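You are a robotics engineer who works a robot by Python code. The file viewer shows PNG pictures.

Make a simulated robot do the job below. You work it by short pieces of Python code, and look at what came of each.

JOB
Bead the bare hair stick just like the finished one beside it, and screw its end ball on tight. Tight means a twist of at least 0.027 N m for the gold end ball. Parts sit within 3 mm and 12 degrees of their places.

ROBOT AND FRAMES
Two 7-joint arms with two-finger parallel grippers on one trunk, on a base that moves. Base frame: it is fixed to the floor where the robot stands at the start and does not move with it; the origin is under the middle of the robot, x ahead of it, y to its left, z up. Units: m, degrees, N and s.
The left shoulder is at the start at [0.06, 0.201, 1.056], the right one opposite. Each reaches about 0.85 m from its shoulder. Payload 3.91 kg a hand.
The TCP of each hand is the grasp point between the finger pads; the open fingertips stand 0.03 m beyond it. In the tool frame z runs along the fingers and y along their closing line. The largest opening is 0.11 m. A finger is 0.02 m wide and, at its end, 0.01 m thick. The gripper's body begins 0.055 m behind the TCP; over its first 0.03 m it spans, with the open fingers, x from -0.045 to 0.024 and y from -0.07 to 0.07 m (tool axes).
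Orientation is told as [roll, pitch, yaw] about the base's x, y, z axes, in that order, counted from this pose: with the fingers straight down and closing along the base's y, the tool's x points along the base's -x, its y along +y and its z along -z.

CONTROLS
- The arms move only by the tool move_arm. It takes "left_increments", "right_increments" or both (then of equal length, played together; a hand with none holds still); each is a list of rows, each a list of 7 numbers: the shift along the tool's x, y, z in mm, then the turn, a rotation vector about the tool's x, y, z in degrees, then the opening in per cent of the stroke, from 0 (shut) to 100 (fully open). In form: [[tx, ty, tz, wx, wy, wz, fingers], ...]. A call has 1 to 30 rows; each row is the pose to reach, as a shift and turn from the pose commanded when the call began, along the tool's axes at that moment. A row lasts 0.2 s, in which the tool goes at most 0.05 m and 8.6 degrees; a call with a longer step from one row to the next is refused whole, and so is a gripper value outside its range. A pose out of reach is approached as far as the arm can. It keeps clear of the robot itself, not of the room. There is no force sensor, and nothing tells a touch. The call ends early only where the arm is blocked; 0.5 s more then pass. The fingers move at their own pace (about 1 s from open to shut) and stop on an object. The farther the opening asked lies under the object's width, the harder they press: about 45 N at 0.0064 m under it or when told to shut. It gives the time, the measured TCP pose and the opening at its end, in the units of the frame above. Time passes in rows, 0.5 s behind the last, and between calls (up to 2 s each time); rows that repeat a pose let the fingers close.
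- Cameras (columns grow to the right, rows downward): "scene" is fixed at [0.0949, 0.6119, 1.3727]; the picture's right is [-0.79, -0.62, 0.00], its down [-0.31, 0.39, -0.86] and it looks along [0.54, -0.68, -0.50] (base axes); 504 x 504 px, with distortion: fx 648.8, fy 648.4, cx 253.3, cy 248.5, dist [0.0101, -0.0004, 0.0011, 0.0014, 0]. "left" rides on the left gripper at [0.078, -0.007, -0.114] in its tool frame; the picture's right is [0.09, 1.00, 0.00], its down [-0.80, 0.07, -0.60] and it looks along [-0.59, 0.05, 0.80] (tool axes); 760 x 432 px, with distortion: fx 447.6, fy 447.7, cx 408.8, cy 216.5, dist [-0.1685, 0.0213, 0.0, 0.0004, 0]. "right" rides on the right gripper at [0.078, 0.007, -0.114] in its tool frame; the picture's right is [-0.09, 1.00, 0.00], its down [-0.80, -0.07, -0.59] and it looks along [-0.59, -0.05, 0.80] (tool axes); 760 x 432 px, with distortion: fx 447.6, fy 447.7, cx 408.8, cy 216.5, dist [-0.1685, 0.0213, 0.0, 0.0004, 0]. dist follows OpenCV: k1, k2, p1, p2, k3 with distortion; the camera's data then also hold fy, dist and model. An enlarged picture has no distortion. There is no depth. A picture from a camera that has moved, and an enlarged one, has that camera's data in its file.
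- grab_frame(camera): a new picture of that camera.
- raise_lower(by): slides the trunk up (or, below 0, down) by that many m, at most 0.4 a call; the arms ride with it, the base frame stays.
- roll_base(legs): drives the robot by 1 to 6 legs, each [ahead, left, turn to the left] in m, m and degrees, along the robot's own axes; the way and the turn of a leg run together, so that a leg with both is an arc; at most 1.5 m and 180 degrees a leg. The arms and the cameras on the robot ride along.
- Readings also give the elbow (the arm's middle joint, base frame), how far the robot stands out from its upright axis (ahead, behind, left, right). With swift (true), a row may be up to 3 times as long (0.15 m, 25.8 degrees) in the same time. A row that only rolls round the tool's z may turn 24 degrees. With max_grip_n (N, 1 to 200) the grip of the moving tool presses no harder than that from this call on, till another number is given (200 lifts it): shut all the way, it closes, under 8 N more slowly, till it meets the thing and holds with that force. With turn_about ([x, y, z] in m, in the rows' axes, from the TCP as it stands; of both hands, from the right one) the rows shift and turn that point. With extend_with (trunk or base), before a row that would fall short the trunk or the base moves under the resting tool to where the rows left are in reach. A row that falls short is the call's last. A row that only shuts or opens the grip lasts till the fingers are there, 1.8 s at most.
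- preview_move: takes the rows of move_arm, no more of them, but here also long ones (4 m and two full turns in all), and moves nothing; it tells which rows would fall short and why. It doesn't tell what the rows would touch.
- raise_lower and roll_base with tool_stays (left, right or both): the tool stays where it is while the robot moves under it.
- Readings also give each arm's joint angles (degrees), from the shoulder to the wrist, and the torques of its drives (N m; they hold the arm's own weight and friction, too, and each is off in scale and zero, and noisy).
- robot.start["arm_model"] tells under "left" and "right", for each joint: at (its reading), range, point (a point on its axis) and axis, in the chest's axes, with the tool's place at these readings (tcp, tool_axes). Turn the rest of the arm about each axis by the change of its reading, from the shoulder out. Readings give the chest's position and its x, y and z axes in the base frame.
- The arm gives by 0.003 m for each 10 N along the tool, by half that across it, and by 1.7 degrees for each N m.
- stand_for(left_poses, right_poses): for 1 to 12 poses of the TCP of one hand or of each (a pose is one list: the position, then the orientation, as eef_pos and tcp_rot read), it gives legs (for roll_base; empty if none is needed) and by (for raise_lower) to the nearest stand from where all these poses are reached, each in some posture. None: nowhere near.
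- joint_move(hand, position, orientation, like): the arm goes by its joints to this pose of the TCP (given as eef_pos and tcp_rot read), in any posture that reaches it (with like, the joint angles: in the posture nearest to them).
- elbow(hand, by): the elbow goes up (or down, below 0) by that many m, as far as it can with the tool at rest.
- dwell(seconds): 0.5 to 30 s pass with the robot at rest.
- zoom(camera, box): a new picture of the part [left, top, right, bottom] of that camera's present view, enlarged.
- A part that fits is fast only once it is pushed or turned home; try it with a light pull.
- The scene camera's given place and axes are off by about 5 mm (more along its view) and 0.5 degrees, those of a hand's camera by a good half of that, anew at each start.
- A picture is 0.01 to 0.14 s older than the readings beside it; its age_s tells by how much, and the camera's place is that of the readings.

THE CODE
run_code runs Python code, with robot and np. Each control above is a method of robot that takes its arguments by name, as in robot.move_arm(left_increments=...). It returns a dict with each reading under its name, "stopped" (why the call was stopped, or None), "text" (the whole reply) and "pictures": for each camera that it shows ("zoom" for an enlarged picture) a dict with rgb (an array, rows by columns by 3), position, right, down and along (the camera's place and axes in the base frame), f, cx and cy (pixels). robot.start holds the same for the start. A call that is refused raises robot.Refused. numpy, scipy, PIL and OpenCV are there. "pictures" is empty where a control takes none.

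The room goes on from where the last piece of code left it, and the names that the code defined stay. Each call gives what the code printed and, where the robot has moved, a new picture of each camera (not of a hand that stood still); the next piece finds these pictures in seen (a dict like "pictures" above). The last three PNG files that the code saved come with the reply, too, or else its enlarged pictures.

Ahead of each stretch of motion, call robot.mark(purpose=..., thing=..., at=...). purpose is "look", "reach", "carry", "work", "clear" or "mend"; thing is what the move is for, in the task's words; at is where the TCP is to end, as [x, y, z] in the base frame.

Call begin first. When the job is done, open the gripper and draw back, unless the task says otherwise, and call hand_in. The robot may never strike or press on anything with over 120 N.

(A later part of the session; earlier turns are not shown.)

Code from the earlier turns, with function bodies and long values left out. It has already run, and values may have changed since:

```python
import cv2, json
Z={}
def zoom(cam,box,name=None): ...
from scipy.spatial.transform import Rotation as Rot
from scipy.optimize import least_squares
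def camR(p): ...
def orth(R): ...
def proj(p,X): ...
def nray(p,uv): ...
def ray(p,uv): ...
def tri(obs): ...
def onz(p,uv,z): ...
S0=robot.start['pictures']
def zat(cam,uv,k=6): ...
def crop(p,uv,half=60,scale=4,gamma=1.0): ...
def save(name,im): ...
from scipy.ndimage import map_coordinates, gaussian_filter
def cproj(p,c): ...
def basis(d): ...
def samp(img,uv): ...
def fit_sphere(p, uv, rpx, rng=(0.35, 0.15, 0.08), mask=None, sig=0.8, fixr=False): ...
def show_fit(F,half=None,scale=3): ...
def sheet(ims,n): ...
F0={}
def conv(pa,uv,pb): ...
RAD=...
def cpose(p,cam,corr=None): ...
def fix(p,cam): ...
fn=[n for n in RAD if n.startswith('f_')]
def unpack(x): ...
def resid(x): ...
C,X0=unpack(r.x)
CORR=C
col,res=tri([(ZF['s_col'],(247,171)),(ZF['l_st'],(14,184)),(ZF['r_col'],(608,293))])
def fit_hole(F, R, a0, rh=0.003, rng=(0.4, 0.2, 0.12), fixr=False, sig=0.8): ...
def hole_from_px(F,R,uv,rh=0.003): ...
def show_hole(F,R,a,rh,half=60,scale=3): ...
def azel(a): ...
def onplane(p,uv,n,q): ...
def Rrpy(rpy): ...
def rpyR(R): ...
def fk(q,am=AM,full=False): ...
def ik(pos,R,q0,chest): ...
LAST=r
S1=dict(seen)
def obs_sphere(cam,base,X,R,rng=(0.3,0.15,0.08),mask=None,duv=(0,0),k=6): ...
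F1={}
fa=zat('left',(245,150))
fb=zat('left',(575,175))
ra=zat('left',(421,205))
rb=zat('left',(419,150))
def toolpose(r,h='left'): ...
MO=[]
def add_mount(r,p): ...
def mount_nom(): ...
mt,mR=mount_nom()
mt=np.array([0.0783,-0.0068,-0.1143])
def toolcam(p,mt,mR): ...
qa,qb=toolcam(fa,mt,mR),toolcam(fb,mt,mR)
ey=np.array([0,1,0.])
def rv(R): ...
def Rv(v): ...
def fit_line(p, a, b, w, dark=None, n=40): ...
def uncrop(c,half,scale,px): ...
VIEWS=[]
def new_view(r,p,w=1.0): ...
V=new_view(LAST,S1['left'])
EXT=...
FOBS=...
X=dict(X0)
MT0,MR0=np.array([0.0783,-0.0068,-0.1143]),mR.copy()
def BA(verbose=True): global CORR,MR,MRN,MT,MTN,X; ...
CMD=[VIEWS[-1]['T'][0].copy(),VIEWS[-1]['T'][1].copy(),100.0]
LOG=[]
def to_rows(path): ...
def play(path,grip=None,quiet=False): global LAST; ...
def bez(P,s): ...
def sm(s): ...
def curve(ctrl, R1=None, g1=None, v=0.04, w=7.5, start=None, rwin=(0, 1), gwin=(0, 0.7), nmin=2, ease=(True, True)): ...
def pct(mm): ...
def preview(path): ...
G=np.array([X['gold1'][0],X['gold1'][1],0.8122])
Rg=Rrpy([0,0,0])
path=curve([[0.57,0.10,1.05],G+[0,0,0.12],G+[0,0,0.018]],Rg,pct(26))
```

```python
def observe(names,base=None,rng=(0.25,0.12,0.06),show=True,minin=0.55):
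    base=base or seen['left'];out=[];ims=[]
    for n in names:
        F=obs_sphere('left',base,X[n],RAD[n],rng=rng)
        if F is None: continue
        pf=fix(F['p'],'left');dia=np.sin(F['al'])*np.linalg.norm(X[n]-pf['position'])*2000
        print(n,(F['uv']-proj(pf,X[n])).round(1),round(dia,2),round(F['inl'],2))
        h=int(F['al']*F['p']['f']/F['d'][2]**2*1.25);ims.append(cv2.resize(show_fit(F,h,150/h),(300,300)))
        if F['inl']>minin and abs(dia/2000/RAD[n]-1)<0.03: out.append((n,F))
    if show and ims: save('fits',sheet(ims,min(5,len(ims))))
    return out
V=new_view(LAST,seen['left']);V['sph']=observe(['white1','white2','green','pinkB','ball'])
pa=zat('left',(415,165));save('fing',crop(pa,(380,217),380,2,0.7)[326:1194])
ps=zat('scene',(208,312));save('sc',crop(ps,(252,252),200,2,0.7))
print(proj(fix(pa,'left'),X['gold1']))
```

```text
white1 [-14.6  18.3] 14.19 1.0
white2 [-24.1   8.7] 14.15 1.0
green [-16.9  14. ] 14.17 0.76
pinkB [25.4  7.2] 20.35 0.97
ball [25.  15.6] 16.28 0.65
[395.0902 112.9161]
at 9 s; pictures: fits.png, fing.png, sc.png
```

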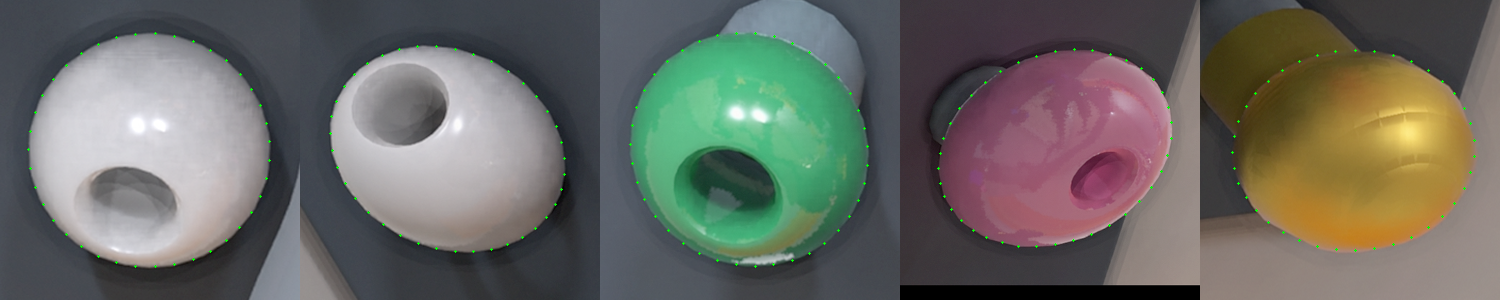

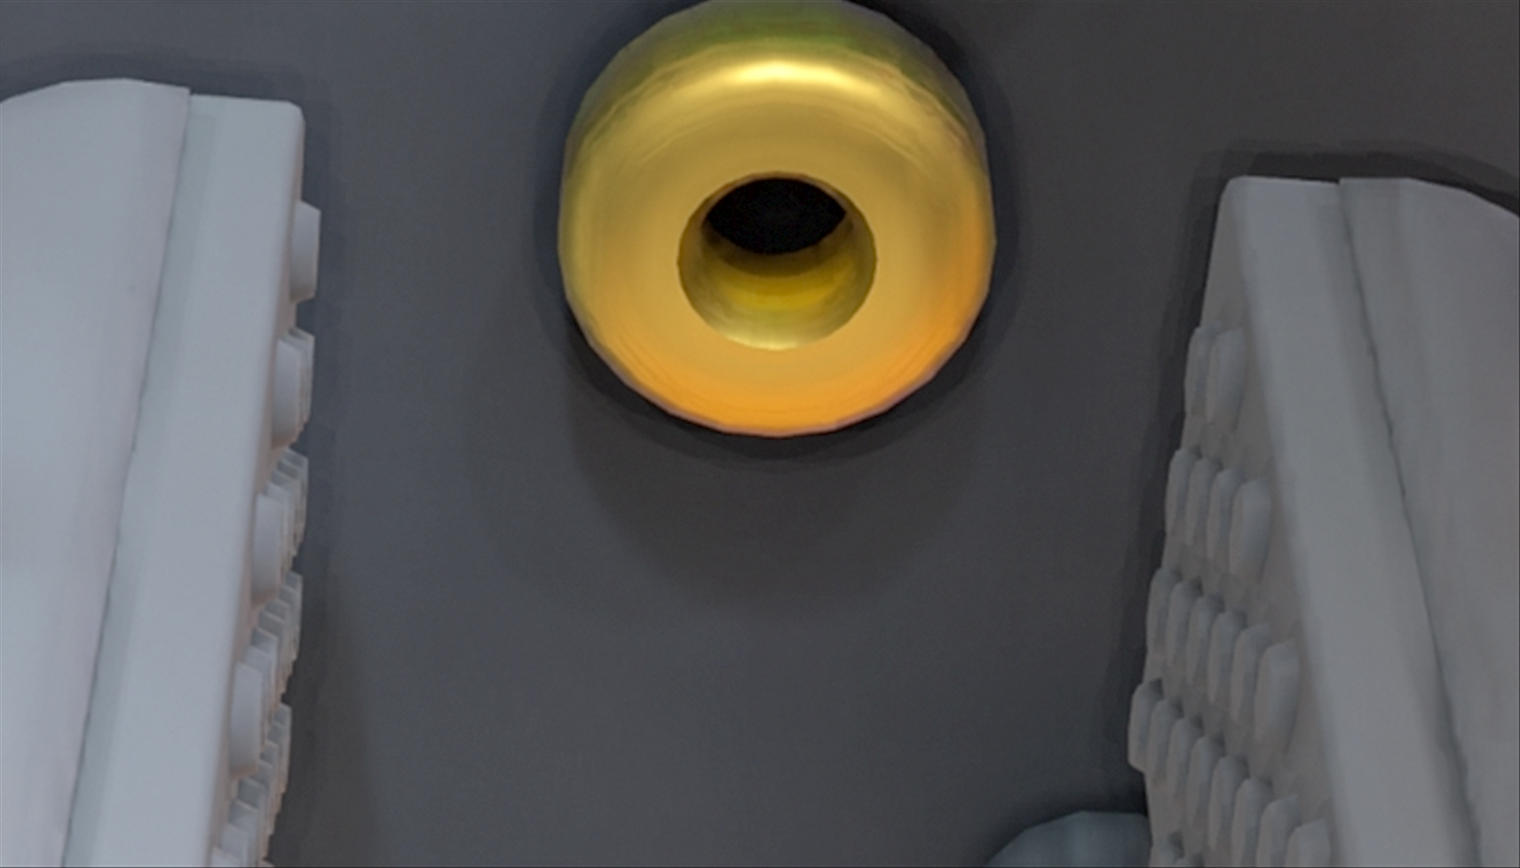

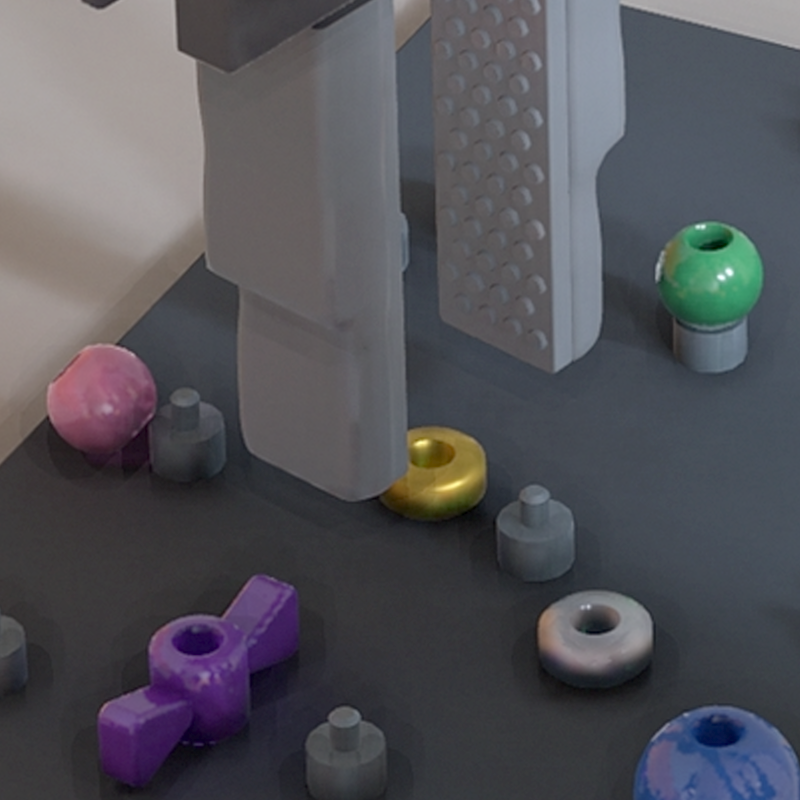

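```python
import inspect
FOBS=[((P[0],np.sign(P[1])*0.0556,P[2]),d,s) for P,d,s in FOBS]
FOBS+=[((0.0098,-0.01365,0.0298),nray(pa,(152.5,51)),2/2680),((0.0098,0.01365,0.0298),nray(pa,(614,88.5)),2/2680)]
V['pts']=[('gold1',nray(pa,(388.5,130.5)),1.5/2680)]
V['stool']=[((0.0098,-0.01365,0.0298),nray(ps,(52+554/2,52+373/2)),1.5/3890),((-0.0098,-0.01365,0.0298),nray(ps,(52+440/2,52+320/2)),1.5/3890)]
def BA(verbose=True):
    global X,MT,MR,MTN,MRN,CORR
    nm=list(X);nv=len(VIEWS)
    def unp(x):
        d={};d['scene']=x[0:6];d['right']=x[6:12]
        d['Mn']=(MT0+x[12:15],Rv(x[15:18])@MR0);d['M']=(d['Mn'][0]+x[18:21],Rv(x[21:24])@d['Mn'][1])
        d['T']=[(V['eef'][0]+x[24+6*i:27+6*i],Rv(x[27+6*i:30+6*i])@V['eef'][1]) for i,V in enumerate(VIEWS)]
        k=24+6*nv;d['X']={n:X[n]+x[k+3*i:k+3*i+3] for i,n in enumerate(nm)};return d
    def ob(r,pos,R,V,XX):
        for n,F in V['sph']:
            v=R@(XX[n]-pos);D=np.linalg.norm(v);v/=D;f=F['p']['f'];s=0.5/f*(2 if n.startswith('f_') else 1)
            e=v-F['d'];r+=[e[0]/s,e[1]/s,e[2]/s,(np.arcsin(RAD[n]/D)-F['al'])*f/(0.3+0.003*F['al']*f)]
        for n,dd,s in V['pts']:
            v=R@(XX[n]-pos);v/=np.linalg.norm(v);r+=list((v-dd)/s)
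    def f(x):
        d=unp(x);XX=d['X'];r=[]
        for c in EXT: ob(r,*cpose(EXT[c]['p'],c,d[c]),EXT[c],XX)
        sp,sR=cpose(EXT['scene']['p'],'scene',d['scene'])
        for V,(t,R) in zip(VIEWS,d['T']):
            ob(r,t+R@d['M'][0],d['M'][1]@R.T,V,XX)
            r+=list((t-V['eef'][0])/0.0005)+list(rv(R@V['eef'][1].T)/0.0012)
            r+=list((t+R@d['Mn'][0]-V['cam'][0])/0.0005)+list(rv((d['Mn'][1]@R.T).T@V['cam'][1])/0.0012)
            for P,dd,s in V.get('stool',[]):
                v=sR@(t+R@np.array(P)-sp);v/=np.linalg.norm(v);r+=list((v-dd)/s)
        for P,dd,s in FOBS:
            v=d['M'][1]@(np.array(P)-d['M'][0]);v/=np.linalg.norm(v);r+=list((v-dd)/s)
        r+=list(d['scene']/np.array([.004,.004,.007,.007,.007,.007]))+list(d['right']/np.array([.0025,.0025,.003,.005,.005,.005]))
        r+=list(x[12:15]/0.0004)+list(x[18:21]/0.003)+list(x[21:24]/0.005)
        r+=[(XX['purpB'][2]-XX['pinkB'][2])/1e-4,(XX['purpB'][2]-XX['blueB'][2])/1e-4,(XX['purpS'][2]-XX['green'][2])/1e-4,(XX['white2'][2]-XX['pinkS'][2])/2e-4,(XX['gold1'][2]-XX['gold2'][2])/1e-4]
        for n in fn[1:]: r+=list((XX[n][:2]-XX[fn[0]][:2])/0.0004)
        return np.array(r)
    r=least_squares(f,np.zeros(24+6*nv+3*len(nm)),x_scale=1e-3,loss='soft_l1',f_scale=1.5)
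    d=unp(r.x);X=d['X'];MT,MR=d['M'];MTN,MRN=d['Mn'];CORR['scene']=d['scene'];CORR['right']=d['right']
    CORR['left']=np.r_[MRN@(MT-MTN),rv(MR@MRN.T)]
    for V,T in zip(VIEWS,d['T']): V['T']=T
    print('rms',np.sqrt(np.mean(r.fun**2)).round(2),'max',abs(r.fun).max().round(1),'mount',(MT*1000).round(2),'nom',(MTN*1000).round(2))
    if verbose:
        for c in CORR: print(c,(CORR[c][:3]*1000).round(2),np.degrees(CORR[c][3:]).round(2))
        for n in X: print(n,(X[n]*1000).round(1))
    for V in VIEWS[-3:]: print('view',(V['T'][0]*1000).round(1),rpyR(V['T'][1]).round(2),'read',(V['eef'][0]*1000).round(1))
BA()
print(CMD[0]*1000)
```

```text
rms 0.55 max 2.9 mount [  82.24   -8.32 -113.61] nom [  78.39   -6.87 -114.26]
scene [ 0.89  4.81 -2.9 ] [-0.66  0.16  0.47]
left [-1.11 -3.57 -1.83] [ 0.21  0.27 -0.06]
right [-1.61 -0.91 -4.52] [-0.03  0.04 -0.16]
pinkS [686.4  38.2 791.6]
white1 [677.5 -28.2 790.8]
white2 [626.8 -84.7 791.5]
purpS [590.2 -38.8 796.9]
green [638.8 -26.6 796.9]
purpB [553.5 107.  799.7]
pinkB [602.2 119.2 799.7]
blueB [565.8  58.4 799.7]
ball [650.9 131.5 803.6]
f_purpB [595.5 311.2 903.4]
f_w1 [595.3 311.2 918.8]
f_pink [595.4 311.3 930.8]
f_w2 [595.4 311.3 955.2]
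f_pinkB [595.5 311.3 976.6]
f_purpS [595.5 311.3 991.5]
f_ball [ 595.5  311.3 1011. ]
collar [616.  229.3 887.9]
tip [ 616.   229.2 1004. ]
gold1 [646.3  19.7 790.8]
gold2 [576.1  -3.2 790.8]
bow [635.3  73.6 798.2]
view [ 440.5  181.1 1096.7] [-0.01  0.11 -0.01] read [ 440.7  181.2 1096.2]
view [ 536.   216.4 1096.8] [ 0.03  0.12 -0.03] read [ 536.4  216.  1096.6]
view [647.5  18.6 828.9] [-0.01 -0.24 -0.05] read [646.6  18.9 830.4]
[647.5799  20.4261 830.2   ]
at 9 s; pictures: none, as the robot has not moved
```

```python
def pnp(sph,pts=(),r=None):
    r=r or LAST;t0,R0=toolpose(r)
    def f(x):
        t=t0+x[:3];R=Rv(x[3:])@R0;pos=t+R@MT;Rc=MR@R.T;o=[]
        for n,F in sph:
            v=Rc@(X[n]-pos);D=np.linalg.norm(v);v/=D;ff=F['p']['f'];s=np.hypot(0.5/ff,0.00008/D)
            o+=list((v-F['d'])/s)+[(np.arcsin(RAD[n]/D)-F['al'])*ff/(0.3+0.003*F['al']*ff)]
        for n,dd,s in pts:
            v=Rc@(X[n]-pos);v/=np.linalg.norm(v);o+=list((v-dd)/s)
        return np.r_[o,x[:3]/0.001,x[3:]/0.0015]
    q=least_squares(f,np.zeros(6),x_scale=1e-3,loss='soft_l1');t=t0+q.x[:3];R=Rv(q.x[3:])@R0
    print('pnp',(t*1000).round(1),rpyR(R).round(2),'minus cmd',((t-CMD[0])*1000).round(1),'minus read',((t-t0)*1000).round(1),'rms',np.sqrt(np.mean(q.fun**2)).round(2));return t,R
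def intool(P,T): return T[1].T@(np.array(P)-T[0])
T=VIEWS[-1]['T'];tgt=np.array([X['gold1'][0],X['gold1'][1],0.8156])
path=curve([CMD[0]+tgt-T[0]],v=0.008)
r=play(path)
sph=observe(['white1','white2','green','pinkB','ball'],show=False);T=pnp(sph);print(intool(X['gold1'],T)*1000)
pa=zat('left',(415,170));save('fing',pa['rgb'])
ps=zat('scene',(208,318));save('sc',crop(ps,(252,252),150,2,0.7))
```

```text
t 9.8 cmd [646.4  21.6 816.9] [ 0.  0. -0.] err [-2.8 -0.5  0.1] [-0.  -0.2  0. ] gap 0.0261 q [-21.8, 67.9, -0.7, 69.9, -23.2, 51.8, 37.5] tq [-5.62, -19.61, 2.02, -4.5, 0.06, -0.16, 0.18]
white1 [ 15.7 -30.1] 14.0 0.93
white2 [ 15.4 -29.1] 14.0 1.0
green [10.5  4.4] 13.11 0.21
pinkB [ 16.1 -27.4] 19.83 0.85
ball [ 13.5 -26.9] 15.87 0.62
pnp [645.3  20.3 818. ] [ 0.03 -0.23 -0.02] minus cmd [-1.1 -1.2  1.2] minus read [ 1.7 -0.8  1. ] rms 0.56
[-0.8827 -0.616  27.1926]
at 10 s; pictures: scene, left, fing.png, sc.png
```

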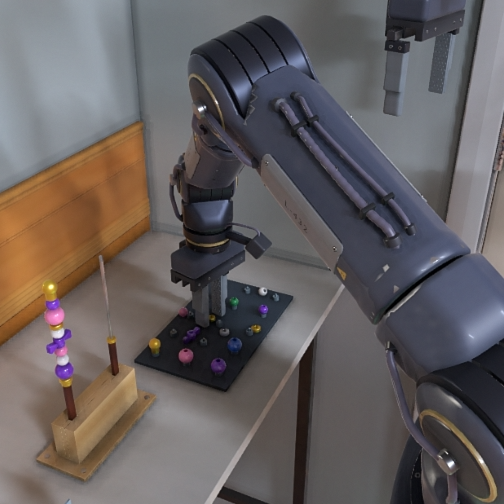

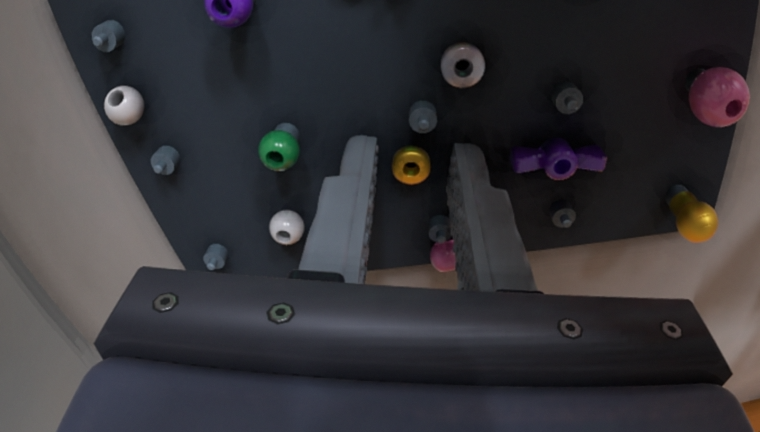

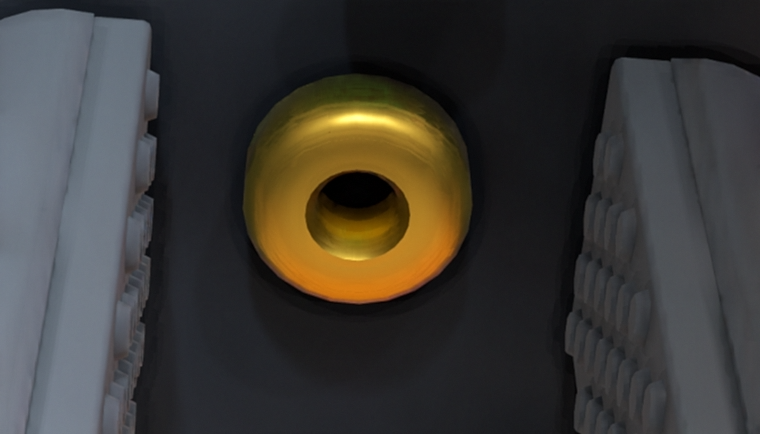

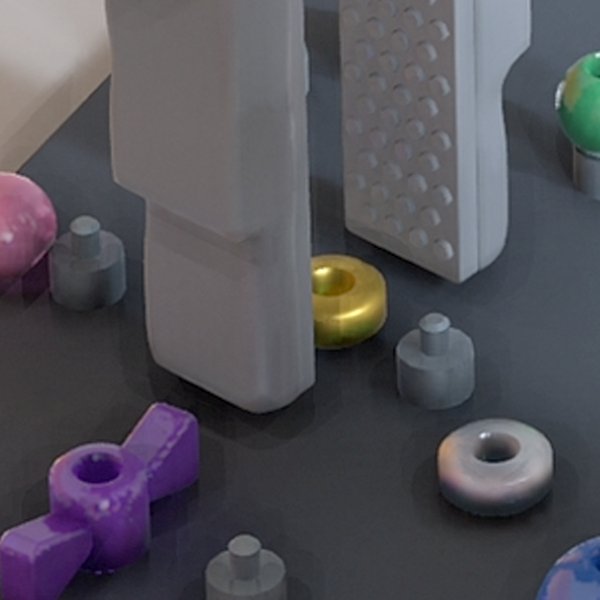

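```python
print(LAST['pictures'].keys())
def cur(cam='left'): return robot.grab_frame(camera=cam)['pictures'][cam]
g=robot.grab_frame(camera='left');print(g['text']);print(g.keys())
sph=observe(['white1','white2','green','pinkB','ball'],base=g['pictures']['left'],show=False);T=pnp(sph);print(intool(X['gold1'],T)*1000)
print(g['pictures']['left']['position'],seen['left']['position'],LAST['pictures'].get('left',{}).get('position'))
pa=zat('left',(415,170));save('fing',pa['rgb'])
```

```text
dict_keys([])
taken
dict_keys(['stopped', 'text', 'taken', 'pictures'])
white1 [ 15.5 -29.6] 14.0 1.0
white2 [ 15.1 -28.5] 13.99 1.0
green [ 1.1 -0.3] 11.41 0.35
pinkB [ 16.2 -27.9] 19.83 0.98
ball [ 13.9 -25.6] 15.94 0.49
pnp [645.3  20.4 818. ] [-0.01 -0.21 -0.02] minus cmd [-1.1 -1.2  1.1] minus read [ 1.7 -0.7  1. ] rms 0.53
[-0.8976 -0.6283 27.1702]
[0.5647 0.0146 0.9307] [0.5647 0.0146 0.9307] None
at 10 s; pictures: fing.png
```

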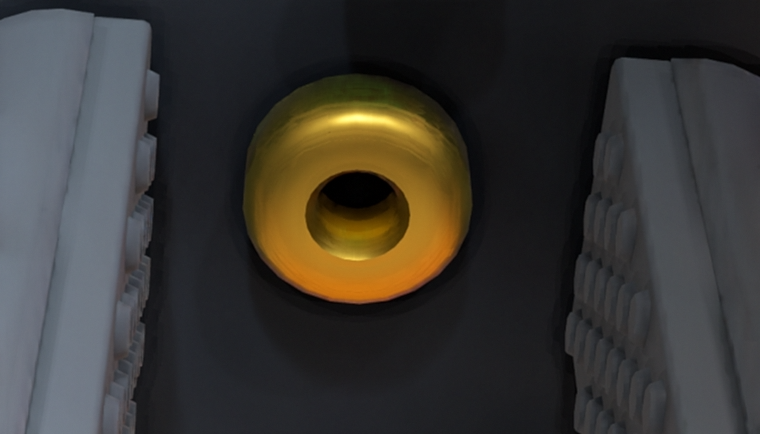

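```python
V=new_view(LAST,seen['left']);V['sph']=sph
V['pts']=[('gold1',nray(pa,(357.5,215)),1.5/2680)]
V['stool']=[((0.0098,-0.01365,0.0298),nray(ps,(102+460/2,102+283/2)),1.5/3890),((-0.0098,-0.01365,0.0298),nray(ps,(102+346/2,102+230/2)),1.5/3890)]
BA(False)
T=V['T'];print(intool(X['gold1'],T)*1000,X['gold1'],X['white2'])
d=np.array([X['gold1'][0],X['gold1'][1],X['white2'][2]-0.007+0.0312])-T[0];print(d*1000)
p1=CMD[0]+d
r=play([(p1,CMD[1],CMD[2]),(p1,CMD[1],CMD[2]),(p1,CMD[1],0)],grip=8)
b=cur();sph=observe(['white1','white2','pinkB','ball'],base=b,show=False);T=pnp(sph);print(intool(X['gold1'],T)*1000)
pa=zat('left',(415,170));save('fing',pa['rgb'])
ps=zat('scene',(208,318));save('sc',crop(ps,(252,252),150,2,0.7))
```

```text
rms 0.59 max 4.5 mount [  81.91   -8.52 -113.87] nom [  78.41   -6.83 -114.27]
view [ 535.9  216.4 1096.6] [ 0.04  0.13 -0.03] read [ 536.4  216.  1096.6]
view [646.7  18.9 828.1] [ 0.   -0.22 -0.04] read [646.6  18.9 830.4]
view [644.5  20.8 817.2] [-0.02 -0.24 -0.03] read [643.6  21.1 817. ]
[-0.8468 -0.6815 27.1107] [0.6454 0.0201 0.7901] [ 0.626  -0.0844  0.7907]
[ 0.9604 -0.6922 -2.3657]
t 12.2 cmd [647.4  20.9 814.5] [ 0.  0. -0.] err [-0.7  0.   1.3] [ 0.   0.1 -0.1] gap 0.0129 q [-21.7, 68.5, -0.6, 68.9, -23.0, 52.5, 37.1] tq [-4.53, -18.04, 1.82, -4.59, 0.0, -0.09, 0.04]
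white1 [ 1.6 19.7] 14.1 1.0
white2 [-8.5 12.4] 14.14 1.0
pinkB [28.4 11.8] 20.12 0.98
ball [22.7 16.5] 16.08 0.62
pnp [645.8  19.8 815. ] [ 0.01  0.09 -0.09] minus cmd [-1.5 -1.1  0.5] minus read [-0.9 -1.1 -0.8] rms 0.4
[ 0.339   0.3056 24.8523]
at 12 s; pictures: scene, left, fing.png, sc.png
```

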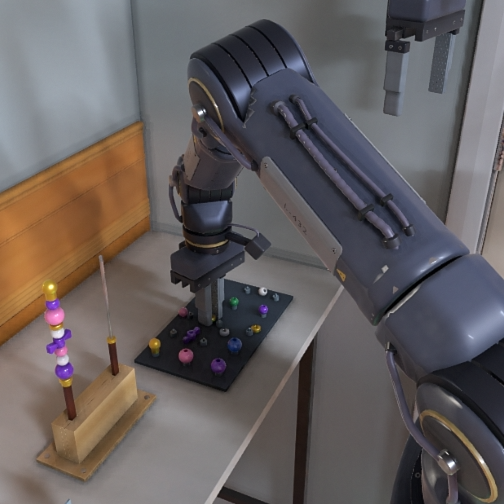

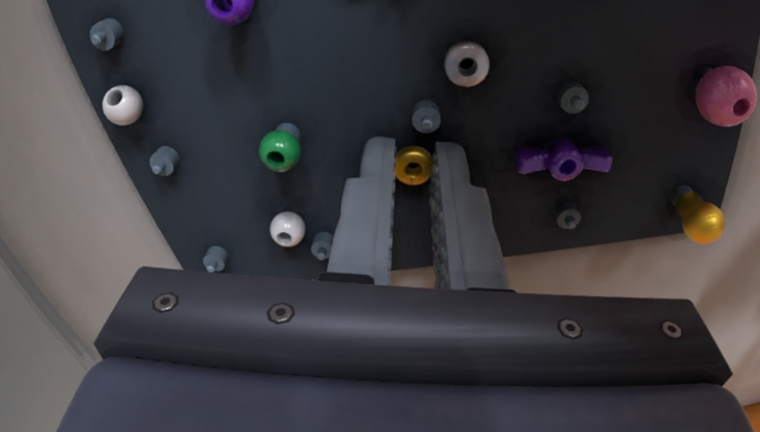

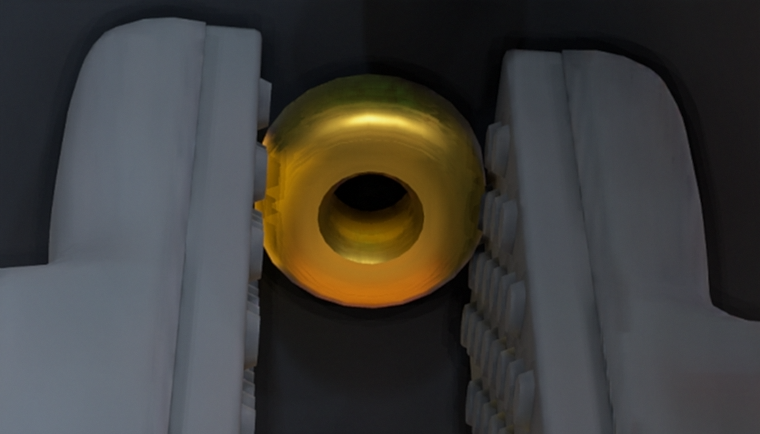

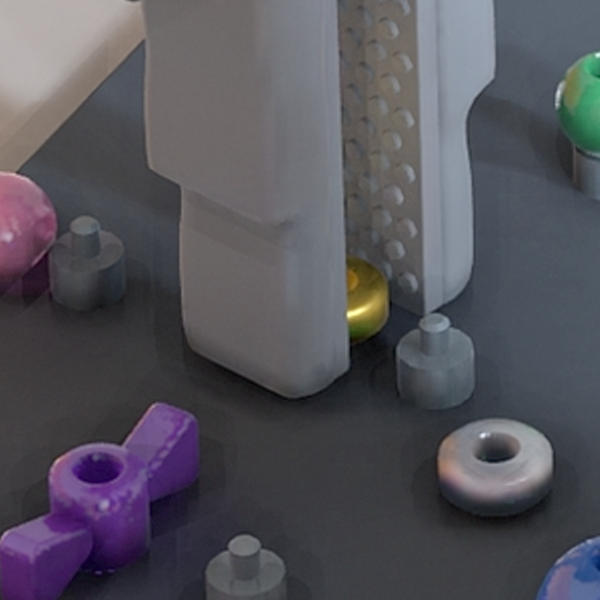

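```python
V=new_view(LAST,b);V['sph']=sph
def boxd(P,lo,hi): return np.linalg.norm(np.maximum(0,np.maximum(np.array(lo)-P,P-np.array(hi))),axis=1)
def clear(path,gap=None,skip_rod_fingers=False):
    zs=np.arange(0.84,1.02,0.004)
    fin=np.c_[np.tile(X['f_ball'][:2],(len(zs),1)),zs];rf=np.where(abs(zs-0.943)<0.008,0.019,0.010);rf[zs>1.012]=0.003
    zr=np.arange(0.84,X['tip'][2]+1e-4,0.002);rod=np.c_[np.tile(X['tip'][:2],(len(zr),1)),zr];rr=np.where(zr<X['collar'][2],0.006,0.002)
    best={};full=[tuple(CMD)]+list(path)
    for (p0,R0,g0),(p1,R1,g1) in zip(full[:-1],full[1:]):
        for s in np.linspace(0,1,6):
            p=p0+(p1-p0)*s;R=R0@Rv(rv(R0.T@R1)*s);h=(gap if gap else (g0+(g1-g0)*s)*0.0011)/2
            for nm,pts,rad in (('finished',fin,rf),('rod',rod,rr)):
                P=(pts-p)@R
                for part,d in dict(finger=np.minimum(boxd(P,[-.012,h,-.055],[.012,h+.015,.03]),boxd(P,[-.012,-h-.015,-.055],[.012,-h,.03])),body=np.minimum(boxd(P,[-.045,-.07,-.085],[.024,.07,-.055]),boxd(P,[-.05,-.075,-.2],[.05,.075,-.085])),cam=boxd(P,[.04,-.035,-.15],[.115,.025,-.085])).items():
                    best[nm,part]=min(best.get((nm,part),9),(d-rad).min())
    print({k:round(v*1000) for k,v in best.items()})
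H=np.array([X['tip'][0],X['tip'][1],X['tip'][2]+0.014+0.031]);print(H)
p0=CMD[0]
path=curve([p0+[0,0,0.17],[0.63,0.10,1.10],H+[0,-0.01,0.04],H],Rrpy([0,0,0]))
clear(path,0.013);preview(path)
robot.mark(purpose='carry',thing='first gold spacer bead onto the bare hair stick',at=[float(H[0]),float(H[1]),0.965])
r=play(path)
pa=zat('left',(413,155));save('fing',pa['rgb'])
ps=zat('scene',(100,250));save('sc',crop(ps,(252,252),150,2,0.7))
```

```text
[0.6157 0.2293 1.0486]
{('finished', 'finger'): 52, ('finished', 'body'): 82, ('finished', 'cam'): 126, ('rod', 'finger'): 16, ('rod', 'body'): 100, ('rod', 'cam'): 136}
12 every row is in reach
t 15.1 cmd [ 615.7  229.3 1048.6] [0. 0. 0.] err [-0.6 -0.5  0.1] [ 0.   0.1 -0.1] gap 0.0129 q [-9.4, 30.4, 0.1, 80.0, -20.6, 74.1, 15.9] tq [-4.54, -13.29, 2.29, -5.94, 0.04, -0.02, 0.11]
at 15 s; pictures: scene, left, fing.png, sc.png
```

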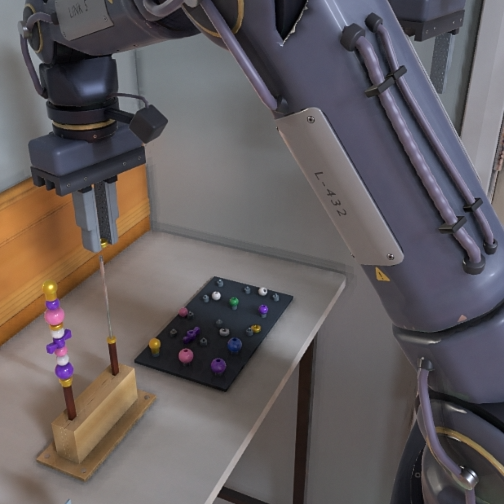

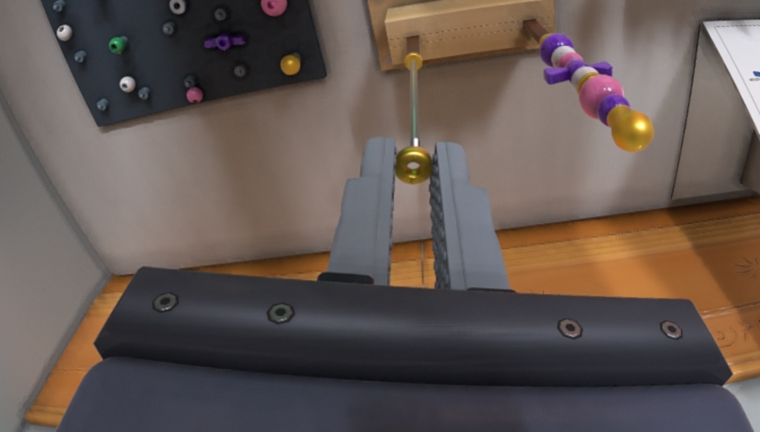

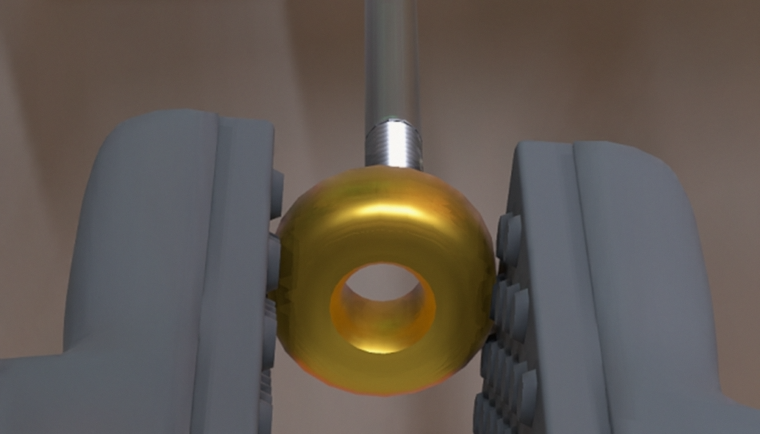

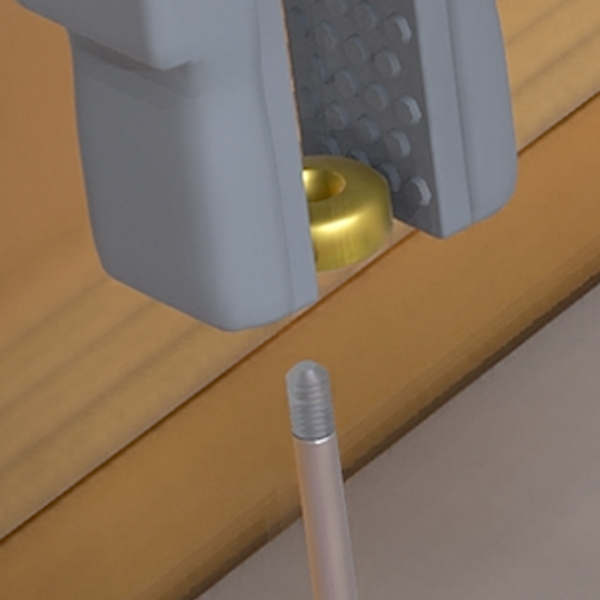

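```python
b=cur();V=new_view(LAST,b);V['sph']=observe(['white1','white2','green','pinkS','ball','f_ball','f_pinkB','f_purpB'],base=b)
pc=zat('left',(414,85))
a1,a2,w=fit_line(pa,(391,4),(393,110),54);print(a1,a2,w)
print(proj(fix(pc,'left'),X['collar']))
s1,s2,w=fit_line(ps,(260,325),(275,470),22);print(s1,s2,w)
save('col',crop(pc,proj(fix(pc,'left'),X['collar']),80,4,0.7))
```

```text
white1 [-2.5 10.4] 14.01 1.0
white2 [-2.3  8.8] 14.03 1.0
green [-2.   9.8] 13.94 0.82
pinkS [-2.5 11.4] 14.07 0.99
ball [-2.2 12.5] 15.92 0.7
f_ball [ 2.9 25.8] 16.1 0.58
f_pinkB [-0.4 18.2] 19.84 0.69
f_purpB [ 1.1 14. ] 19.95 0.79
[390.2051   4.015 ] [392.203 110.015] (np.float64(54.039300455796095), np.float64(53.03834842454461))
[378.7663  69.3543]
[260.2431 324.9749] [275.6732 469.9304] (np.float64(22.706469617605087), np.float64(16.883495576077635))
at 15 s; pictures: fits.png, col.png
```

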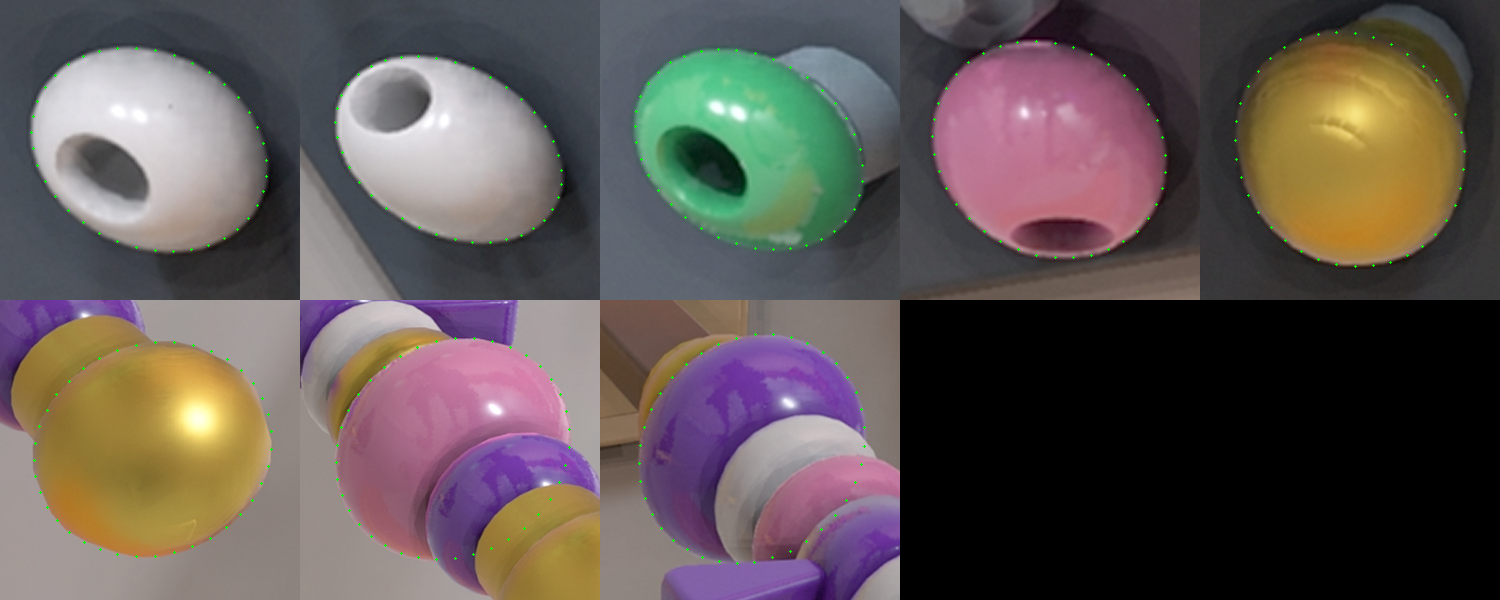

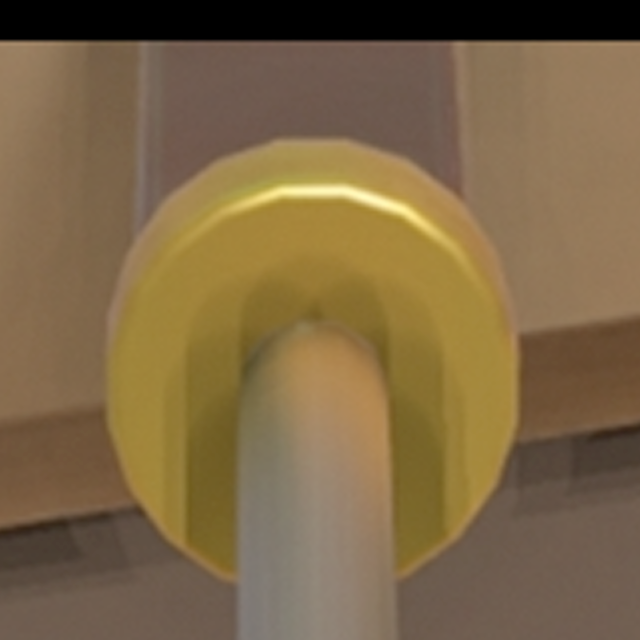

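```python
X['neck']=X['tip']-[0,0,0.007]
V['sph']=[(n,F) for n,F in V['sph'] if n!='f_ball' or True]
V['pts']=[('collar',nray(pc,(377.3,86.6)),2/2680),('neck',nray(pa,(392.9,142)),2/2680)]
VIEWS[1]['pts'].append(('neck',nray(ra,(383,326.5)),1.5/2680))
EXT['scene']['pts']=[q for q in EXT['scene']['pts'] if q[0]!='tip']+[('tip',nray(ps,(255.3,284.5)),1/3890),('neck',nray(ps,(259.3,317)),1/3890)]
V['stool']=[((0.0098,-0.0071,0.0298),nray(ps,(102+442/2,102+238/2)),1.5/3890)]
BA()
def vcam(p,T):
    q=dict(p);q['position']=T[0]+T[1]@MT;q['right'],q['down'],q['along']=MR@T[1].T;return q
T=V['T'];qh=vcam(pa,T);qs=fix(ps,'scene')
Hh,res=tri([(qh,(383.3,308)),(qs,(102+315/2,102+183/2))]);print('hole top',Hh*1000,res,intool(Hh,T)*1000)
def ring(c,a,r,n=36):
    a=np.array(a,float);u,v=basis(a/np.linalg.norm(a));th=np.linspace(0,2*np.pi,n,endpoint=False);return c+r*(np.cos(th)[:,None]*u+np.sin(th)[:,None]*v)
def overlay(q,c,half,scale,sets,gamma=0.7):
    im=crop(q,c,half,scale,gamma).copy()
    for P,colr in sets:
        for u in np.atleast_2d(proj(q,P)): cv2.circle(im,tuple(np.round((u-np.array(c)+half)*scale).astype(int)),1,colr,-1)
    return im
ez=np.array([0,0,1.])
sets=[(ring(Hh,ez,0.003),(0,255,0)),(ring(Hh-0.003*ez,ez,0.0065,60),(255,0,0)),(ring(Hh-0.006*ez,ez,0.003),(0,255,255)),(ring(X['neck'],ez,0.002),(0,255,0)),(ring(X['tip'],ez,0.0008,12),(0,255,0))]
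save('fing',np.hstack([overlay(qh,(385,250),170,2,sets),overlay(qs,(258,250),85,4,sets)]))
```

```text
rms 0.62 max 3.6 mount [  82.03   -8.48 -113.91] nom [  78.48   -6.92 -114.44]
scene [ 0.6   2.93 -3.51] [-0.52  0.14  0.47]
left [-1.24 -3.27 -1.76] [ 0.11  0.22 -0.13]
right [-1.49 -0.68 -4.54] [-0.12  0.01 -0.23]
pinkS [686.   38.7 791.3]
white1 [677.2 -27.7 790.5]
white2 [626.4 -84.2 791.2]
purpS [589.8 -38.2 796.7]
green [638.4 -26.1 796.7]
purpB [553.2 107.6 799.7]
pinkB [601.9 119.8 799.7]
blueB [565.4  58.9 799.7]
ball [650.6 132.  803.6]
f_purpB [595.4 311.7 903.8]
f_w1 [595.2 311.6 919.2]
f_pink [595.3 311.7 931.2]
f_w2 [595.4 311.6 955.6]
f_pinkB [595.4 311.6 976.9]
f_purpS [595.4 311.7 992. ]
f_ball [ 595.5  311.7 1011.6]
collar [615.9 229.7 888. ]
tip [ 615.9  229.5 1004.3]
gold1 [645.9  20.3 790.6]
gold2 [575.7  -2.7 790.6]
bow [634.9  74.2 798.1]
neck [615.9 229.5 997.3]
view [645.   21.  817.7] [-0.01 -0.25 -0.04] read [643.6  21.1 817. ]
view [646.3  20.  815.4] [ 0.02  0.11 -0.09] read [646.7  20.9 815.8]
view [ 614.   228.5 1048.6] [-0.03  0.2  -0.1 ] read [ 615.1  228.8 1048.7]
hole top [ 613.0144  228.342  1024.3783] [0.1951 0.1951] [ 0.9026 -0.1196 24.252 ]
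at 15 s; pictures: fing.png
```

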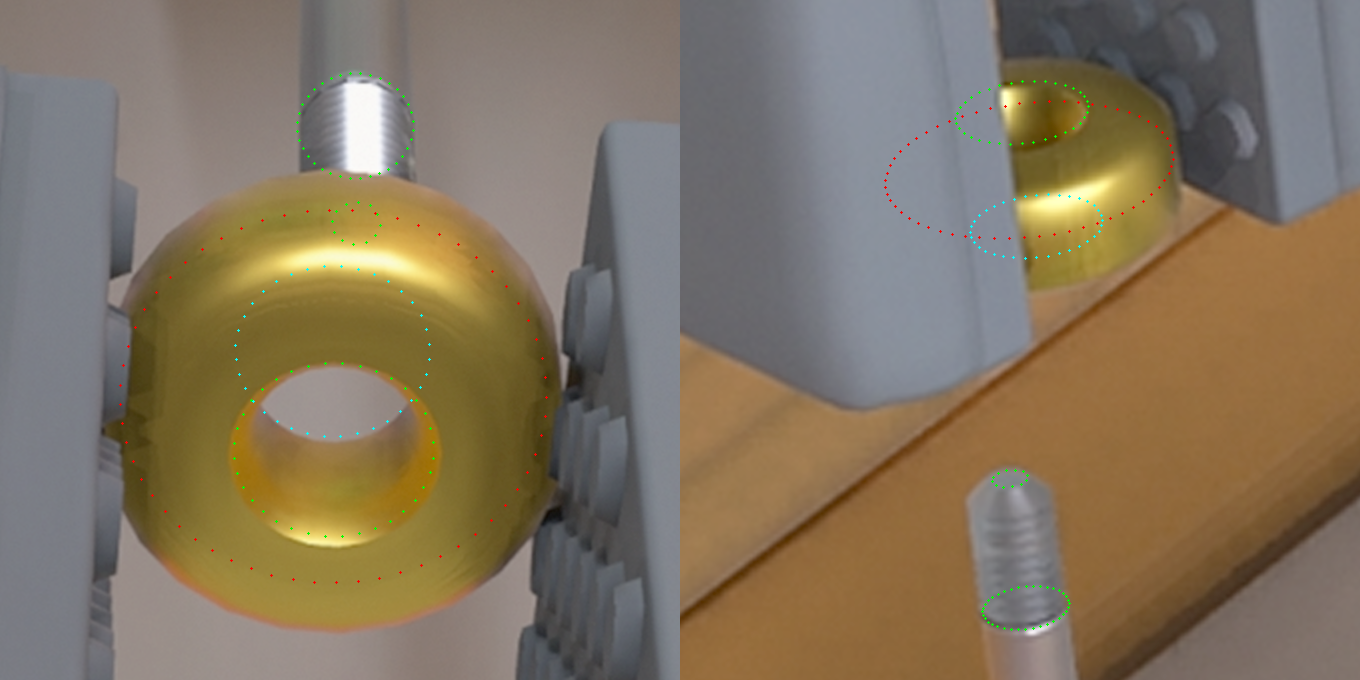

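```python
HT=np.array([0.0007,-0.0001,0.0244])
d=np.array([0.0027,0.0011,-0.0125])
r=play(curve([CMD[0]+d*[1,1,0.4],CMD[0]+d],v=0.008))
b=cur();sph=observe(['white1','white2','green','pinkS','f_ball','f_pinkB','f_purpB'],base=b,show=False)
T=pnp(sph);Hh=T[0]+T[1]@HT;print(Hh*1000,(Hh-X['tip'])*1000)
pa=zat('left',(413,155));ps=zat('scene',(100,250));qh=vcam(pa,T);qs=fix(ps,'scene')
sets=[(ring(Hh,ez,0.0031),(0,255,0)),(ring(Hh-0.003*ez,ez,0.0067,60),(255,0,0)),(ring(Hh-0.006*ez,ez,0.0031),(0,255,255)),(ring(X['neck'],ez,0.002),(0,255,0)),(ring(X['tip'],ez,0.0008,12),(0,255,0))]
save('fing',np.hstack([overlay(qh,(385,250),170,2,sets),overlay(qs,(258,270),85,4,sets)]))
```

```text
t 16.1 cmd [ 618.4  230.4 1036.1] [0. 0. 0.] err [-0.2  0.9 -0.3] [ 0.   0.2 -0.1] gap 0.0129 q [-8.7, 31.6, -0.2, 80.4, -20.8, 72.4, 15.6] tq [-4.13, -14.06, 2.43, -6.12, 0.09, -0.13, 0.09]
white1 [-0.9  3.2] 13.94 1.0
white2 [0.6 3.5] 13.99 1.0
green [0.1 3.5] 13.89 0.84
pinkS [-2.2  3.8] 14.02 1.0
f_ball [-17.1   3.5] 16.0 0.59
f_pinkB [-15.3   3.8] 19.69 0.67
f_purpB [-10.    5.2] 19.76 0.76
pnp [ 618.1  231.1 1036.2] [ 0.02  0.19 -0.04] minus cmd [-0.4  0.8  0.1] minus read [-0.1 -0.2  0.4] rms 0.58
[ 617.2936  231.0431 1011.7797] [1.3642 1.5618 7.4759]
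at 16 s; pictures: scene, left, fing.png
```

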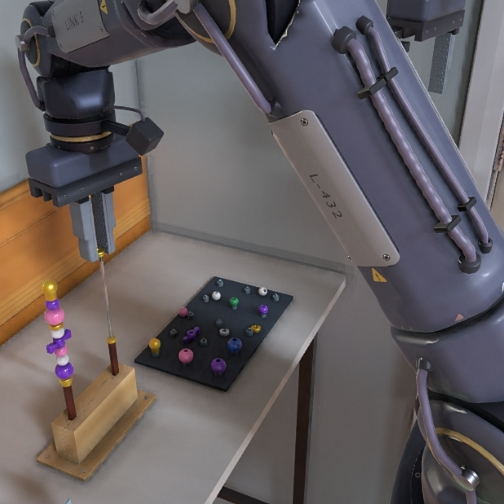

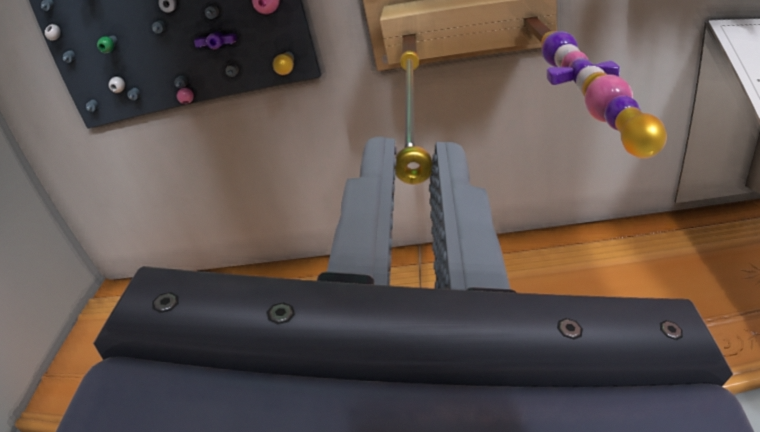

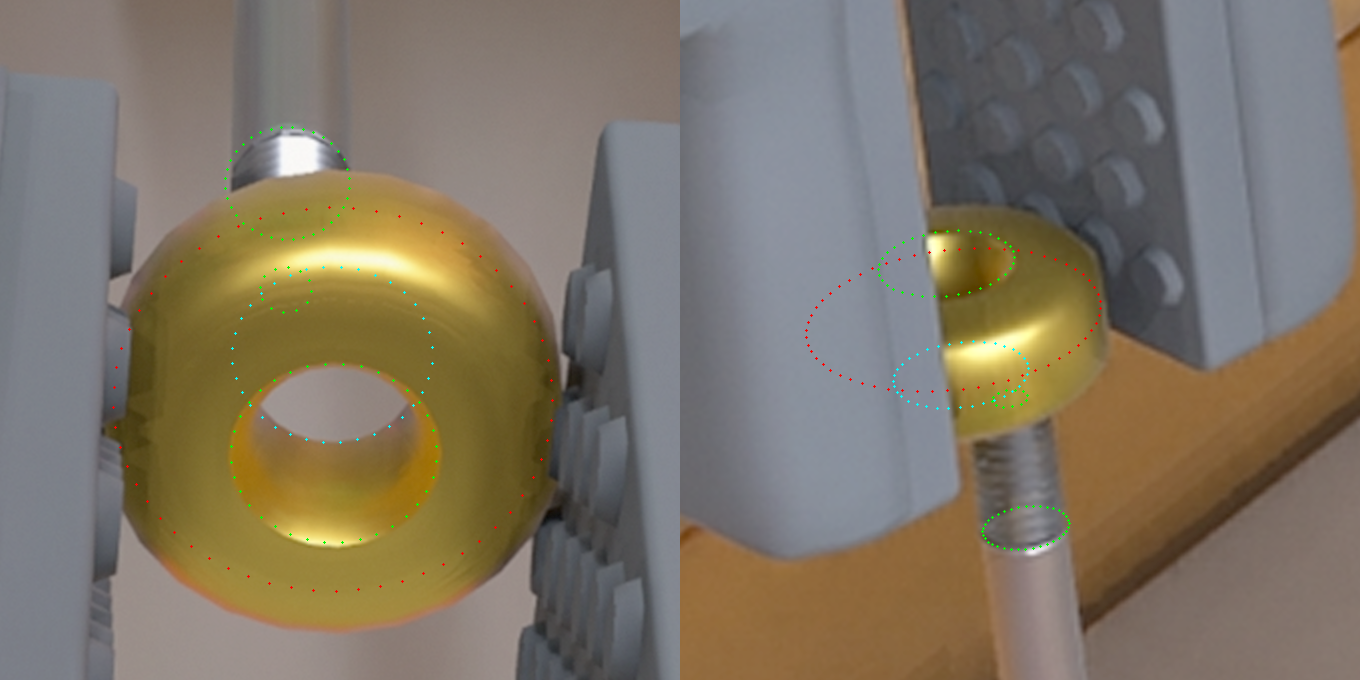

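```python
REF=['white1','white2','green','pinkS','f_ball','f_pinkB','f_purpB']
import io,contextlib
def locate(names=None):
    b=cur()
    with contextlib.redirect_stdout(io.StringIO()): sph=observe(names or REF,base=b,show=False)
    print([n for n,F in sph],end=' ');return pnp(sph)
def show_spacer(T,HT):
    Hh=T[0]+T[1]@HT;print('hole top - tip',((Hh-X['tip'])*1000).round(2))
    pa=zat('left',(413,155));ps=zat('scene',proj(fix(S0['scene'],'scene'),Hh));qh=vcam(pa,T);qs=fix(ps,'scene')
    sets=[(ring(Hh,ez,0.0031),(0,255,0)),(ring(Hh-0.003*ez,ez,0.0067,60),(255,0,0)),(ring(Hh-0.006*ez,ez,0.0031),(0,255,255)),(ring(X['neck'],ez,0.002),(0,255,0)),(ring(X['tip'],ez,0.0008,12),(0,255,0))]
    save('fing',np.hstack([overlay(qh,(385,250),170,2,sets),overlay(qs,(252,262),85,4,sets)]));return Hh
p1=CMD[0]+np.array([-0.0011,-0.0013,-0.0003])
r=play([(p1,CMD[1],0)])
T=locate();Hh=show_spacer(T,HT)
```

```text
t 16.6 cmd [ 617.3  229.1 1035.8] [0. 0. 0.] err [-1.6  0.9  0.2] [ 0.   0.1 -0.1] gap 0.0129 q [-8.8, 31.3, -0.2, 80.8, -20.8, 72.2, 15.9] tq [-4.36, -14.22, 2.48, -5.45, 0.06, -0.13, 0.13]
['white1', 'white2', 'green', 'pinkS', 'f_ball', 'f_pinkB', 'f_purpB'] pnp [ 616.9  230.3 1036.1] [ 0.05  0.14 -0.04] minus cmd [-0.4  1.2  0.2] minus read [1.2 0.3 0.1] rms 0.58
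hole top - tip [0.22 0.76 7.35]
at 17 s; pictures: scene, fing.png
```

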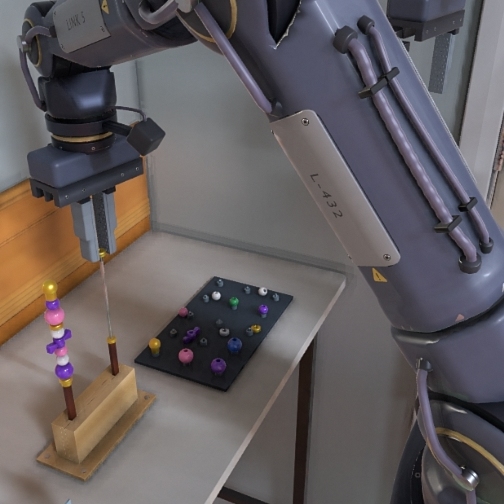

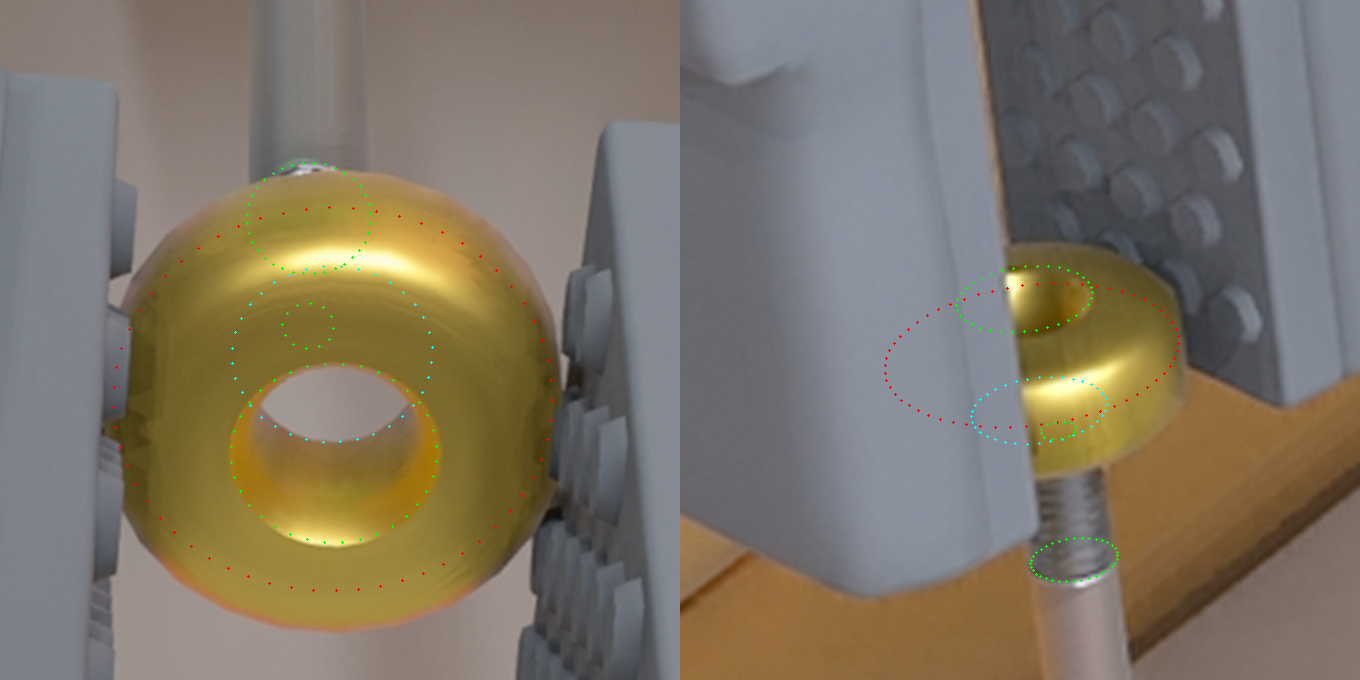

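```python
p0=CMD[0].copy()
path=[(p0+np.array([-0.0002,-0.0007,-z*1e-3]),CMD[1],0) for z in (1.5,4,7,11,16,20)]
r=play(path)
T=locate();Hh=show_spacer(T,HT)
```

```text
t 18.2 cmd [ 617.1  228.4 1015.8] [0. 0. 0.] err [-1.3  1.  -1.2] [ 0.1  0.2 -0.1] gap 0.0129 q [-8.2, 32.6, -0.5, 82.6, -21.1, 69.1, 16.1] tq [-4.65, -14.3, 2.36, -6.09, 0.08, -0.11, 0.15]
['white1', 'white2', 'green', 'pinkS', 'f_ball', 'f_pinkB', 'f_purpB'] pnp [ 616.6  230.  1015.9] [ 0.11  0.21 -0.04] minus cmd [-0.6  1.6  0.1] minus read [0.8 0.6 1.3] rms 0.53
hole top - tip [ -0.14   0.46 -12.83]
at 18 s; pictures: scene, left, fing.png
```

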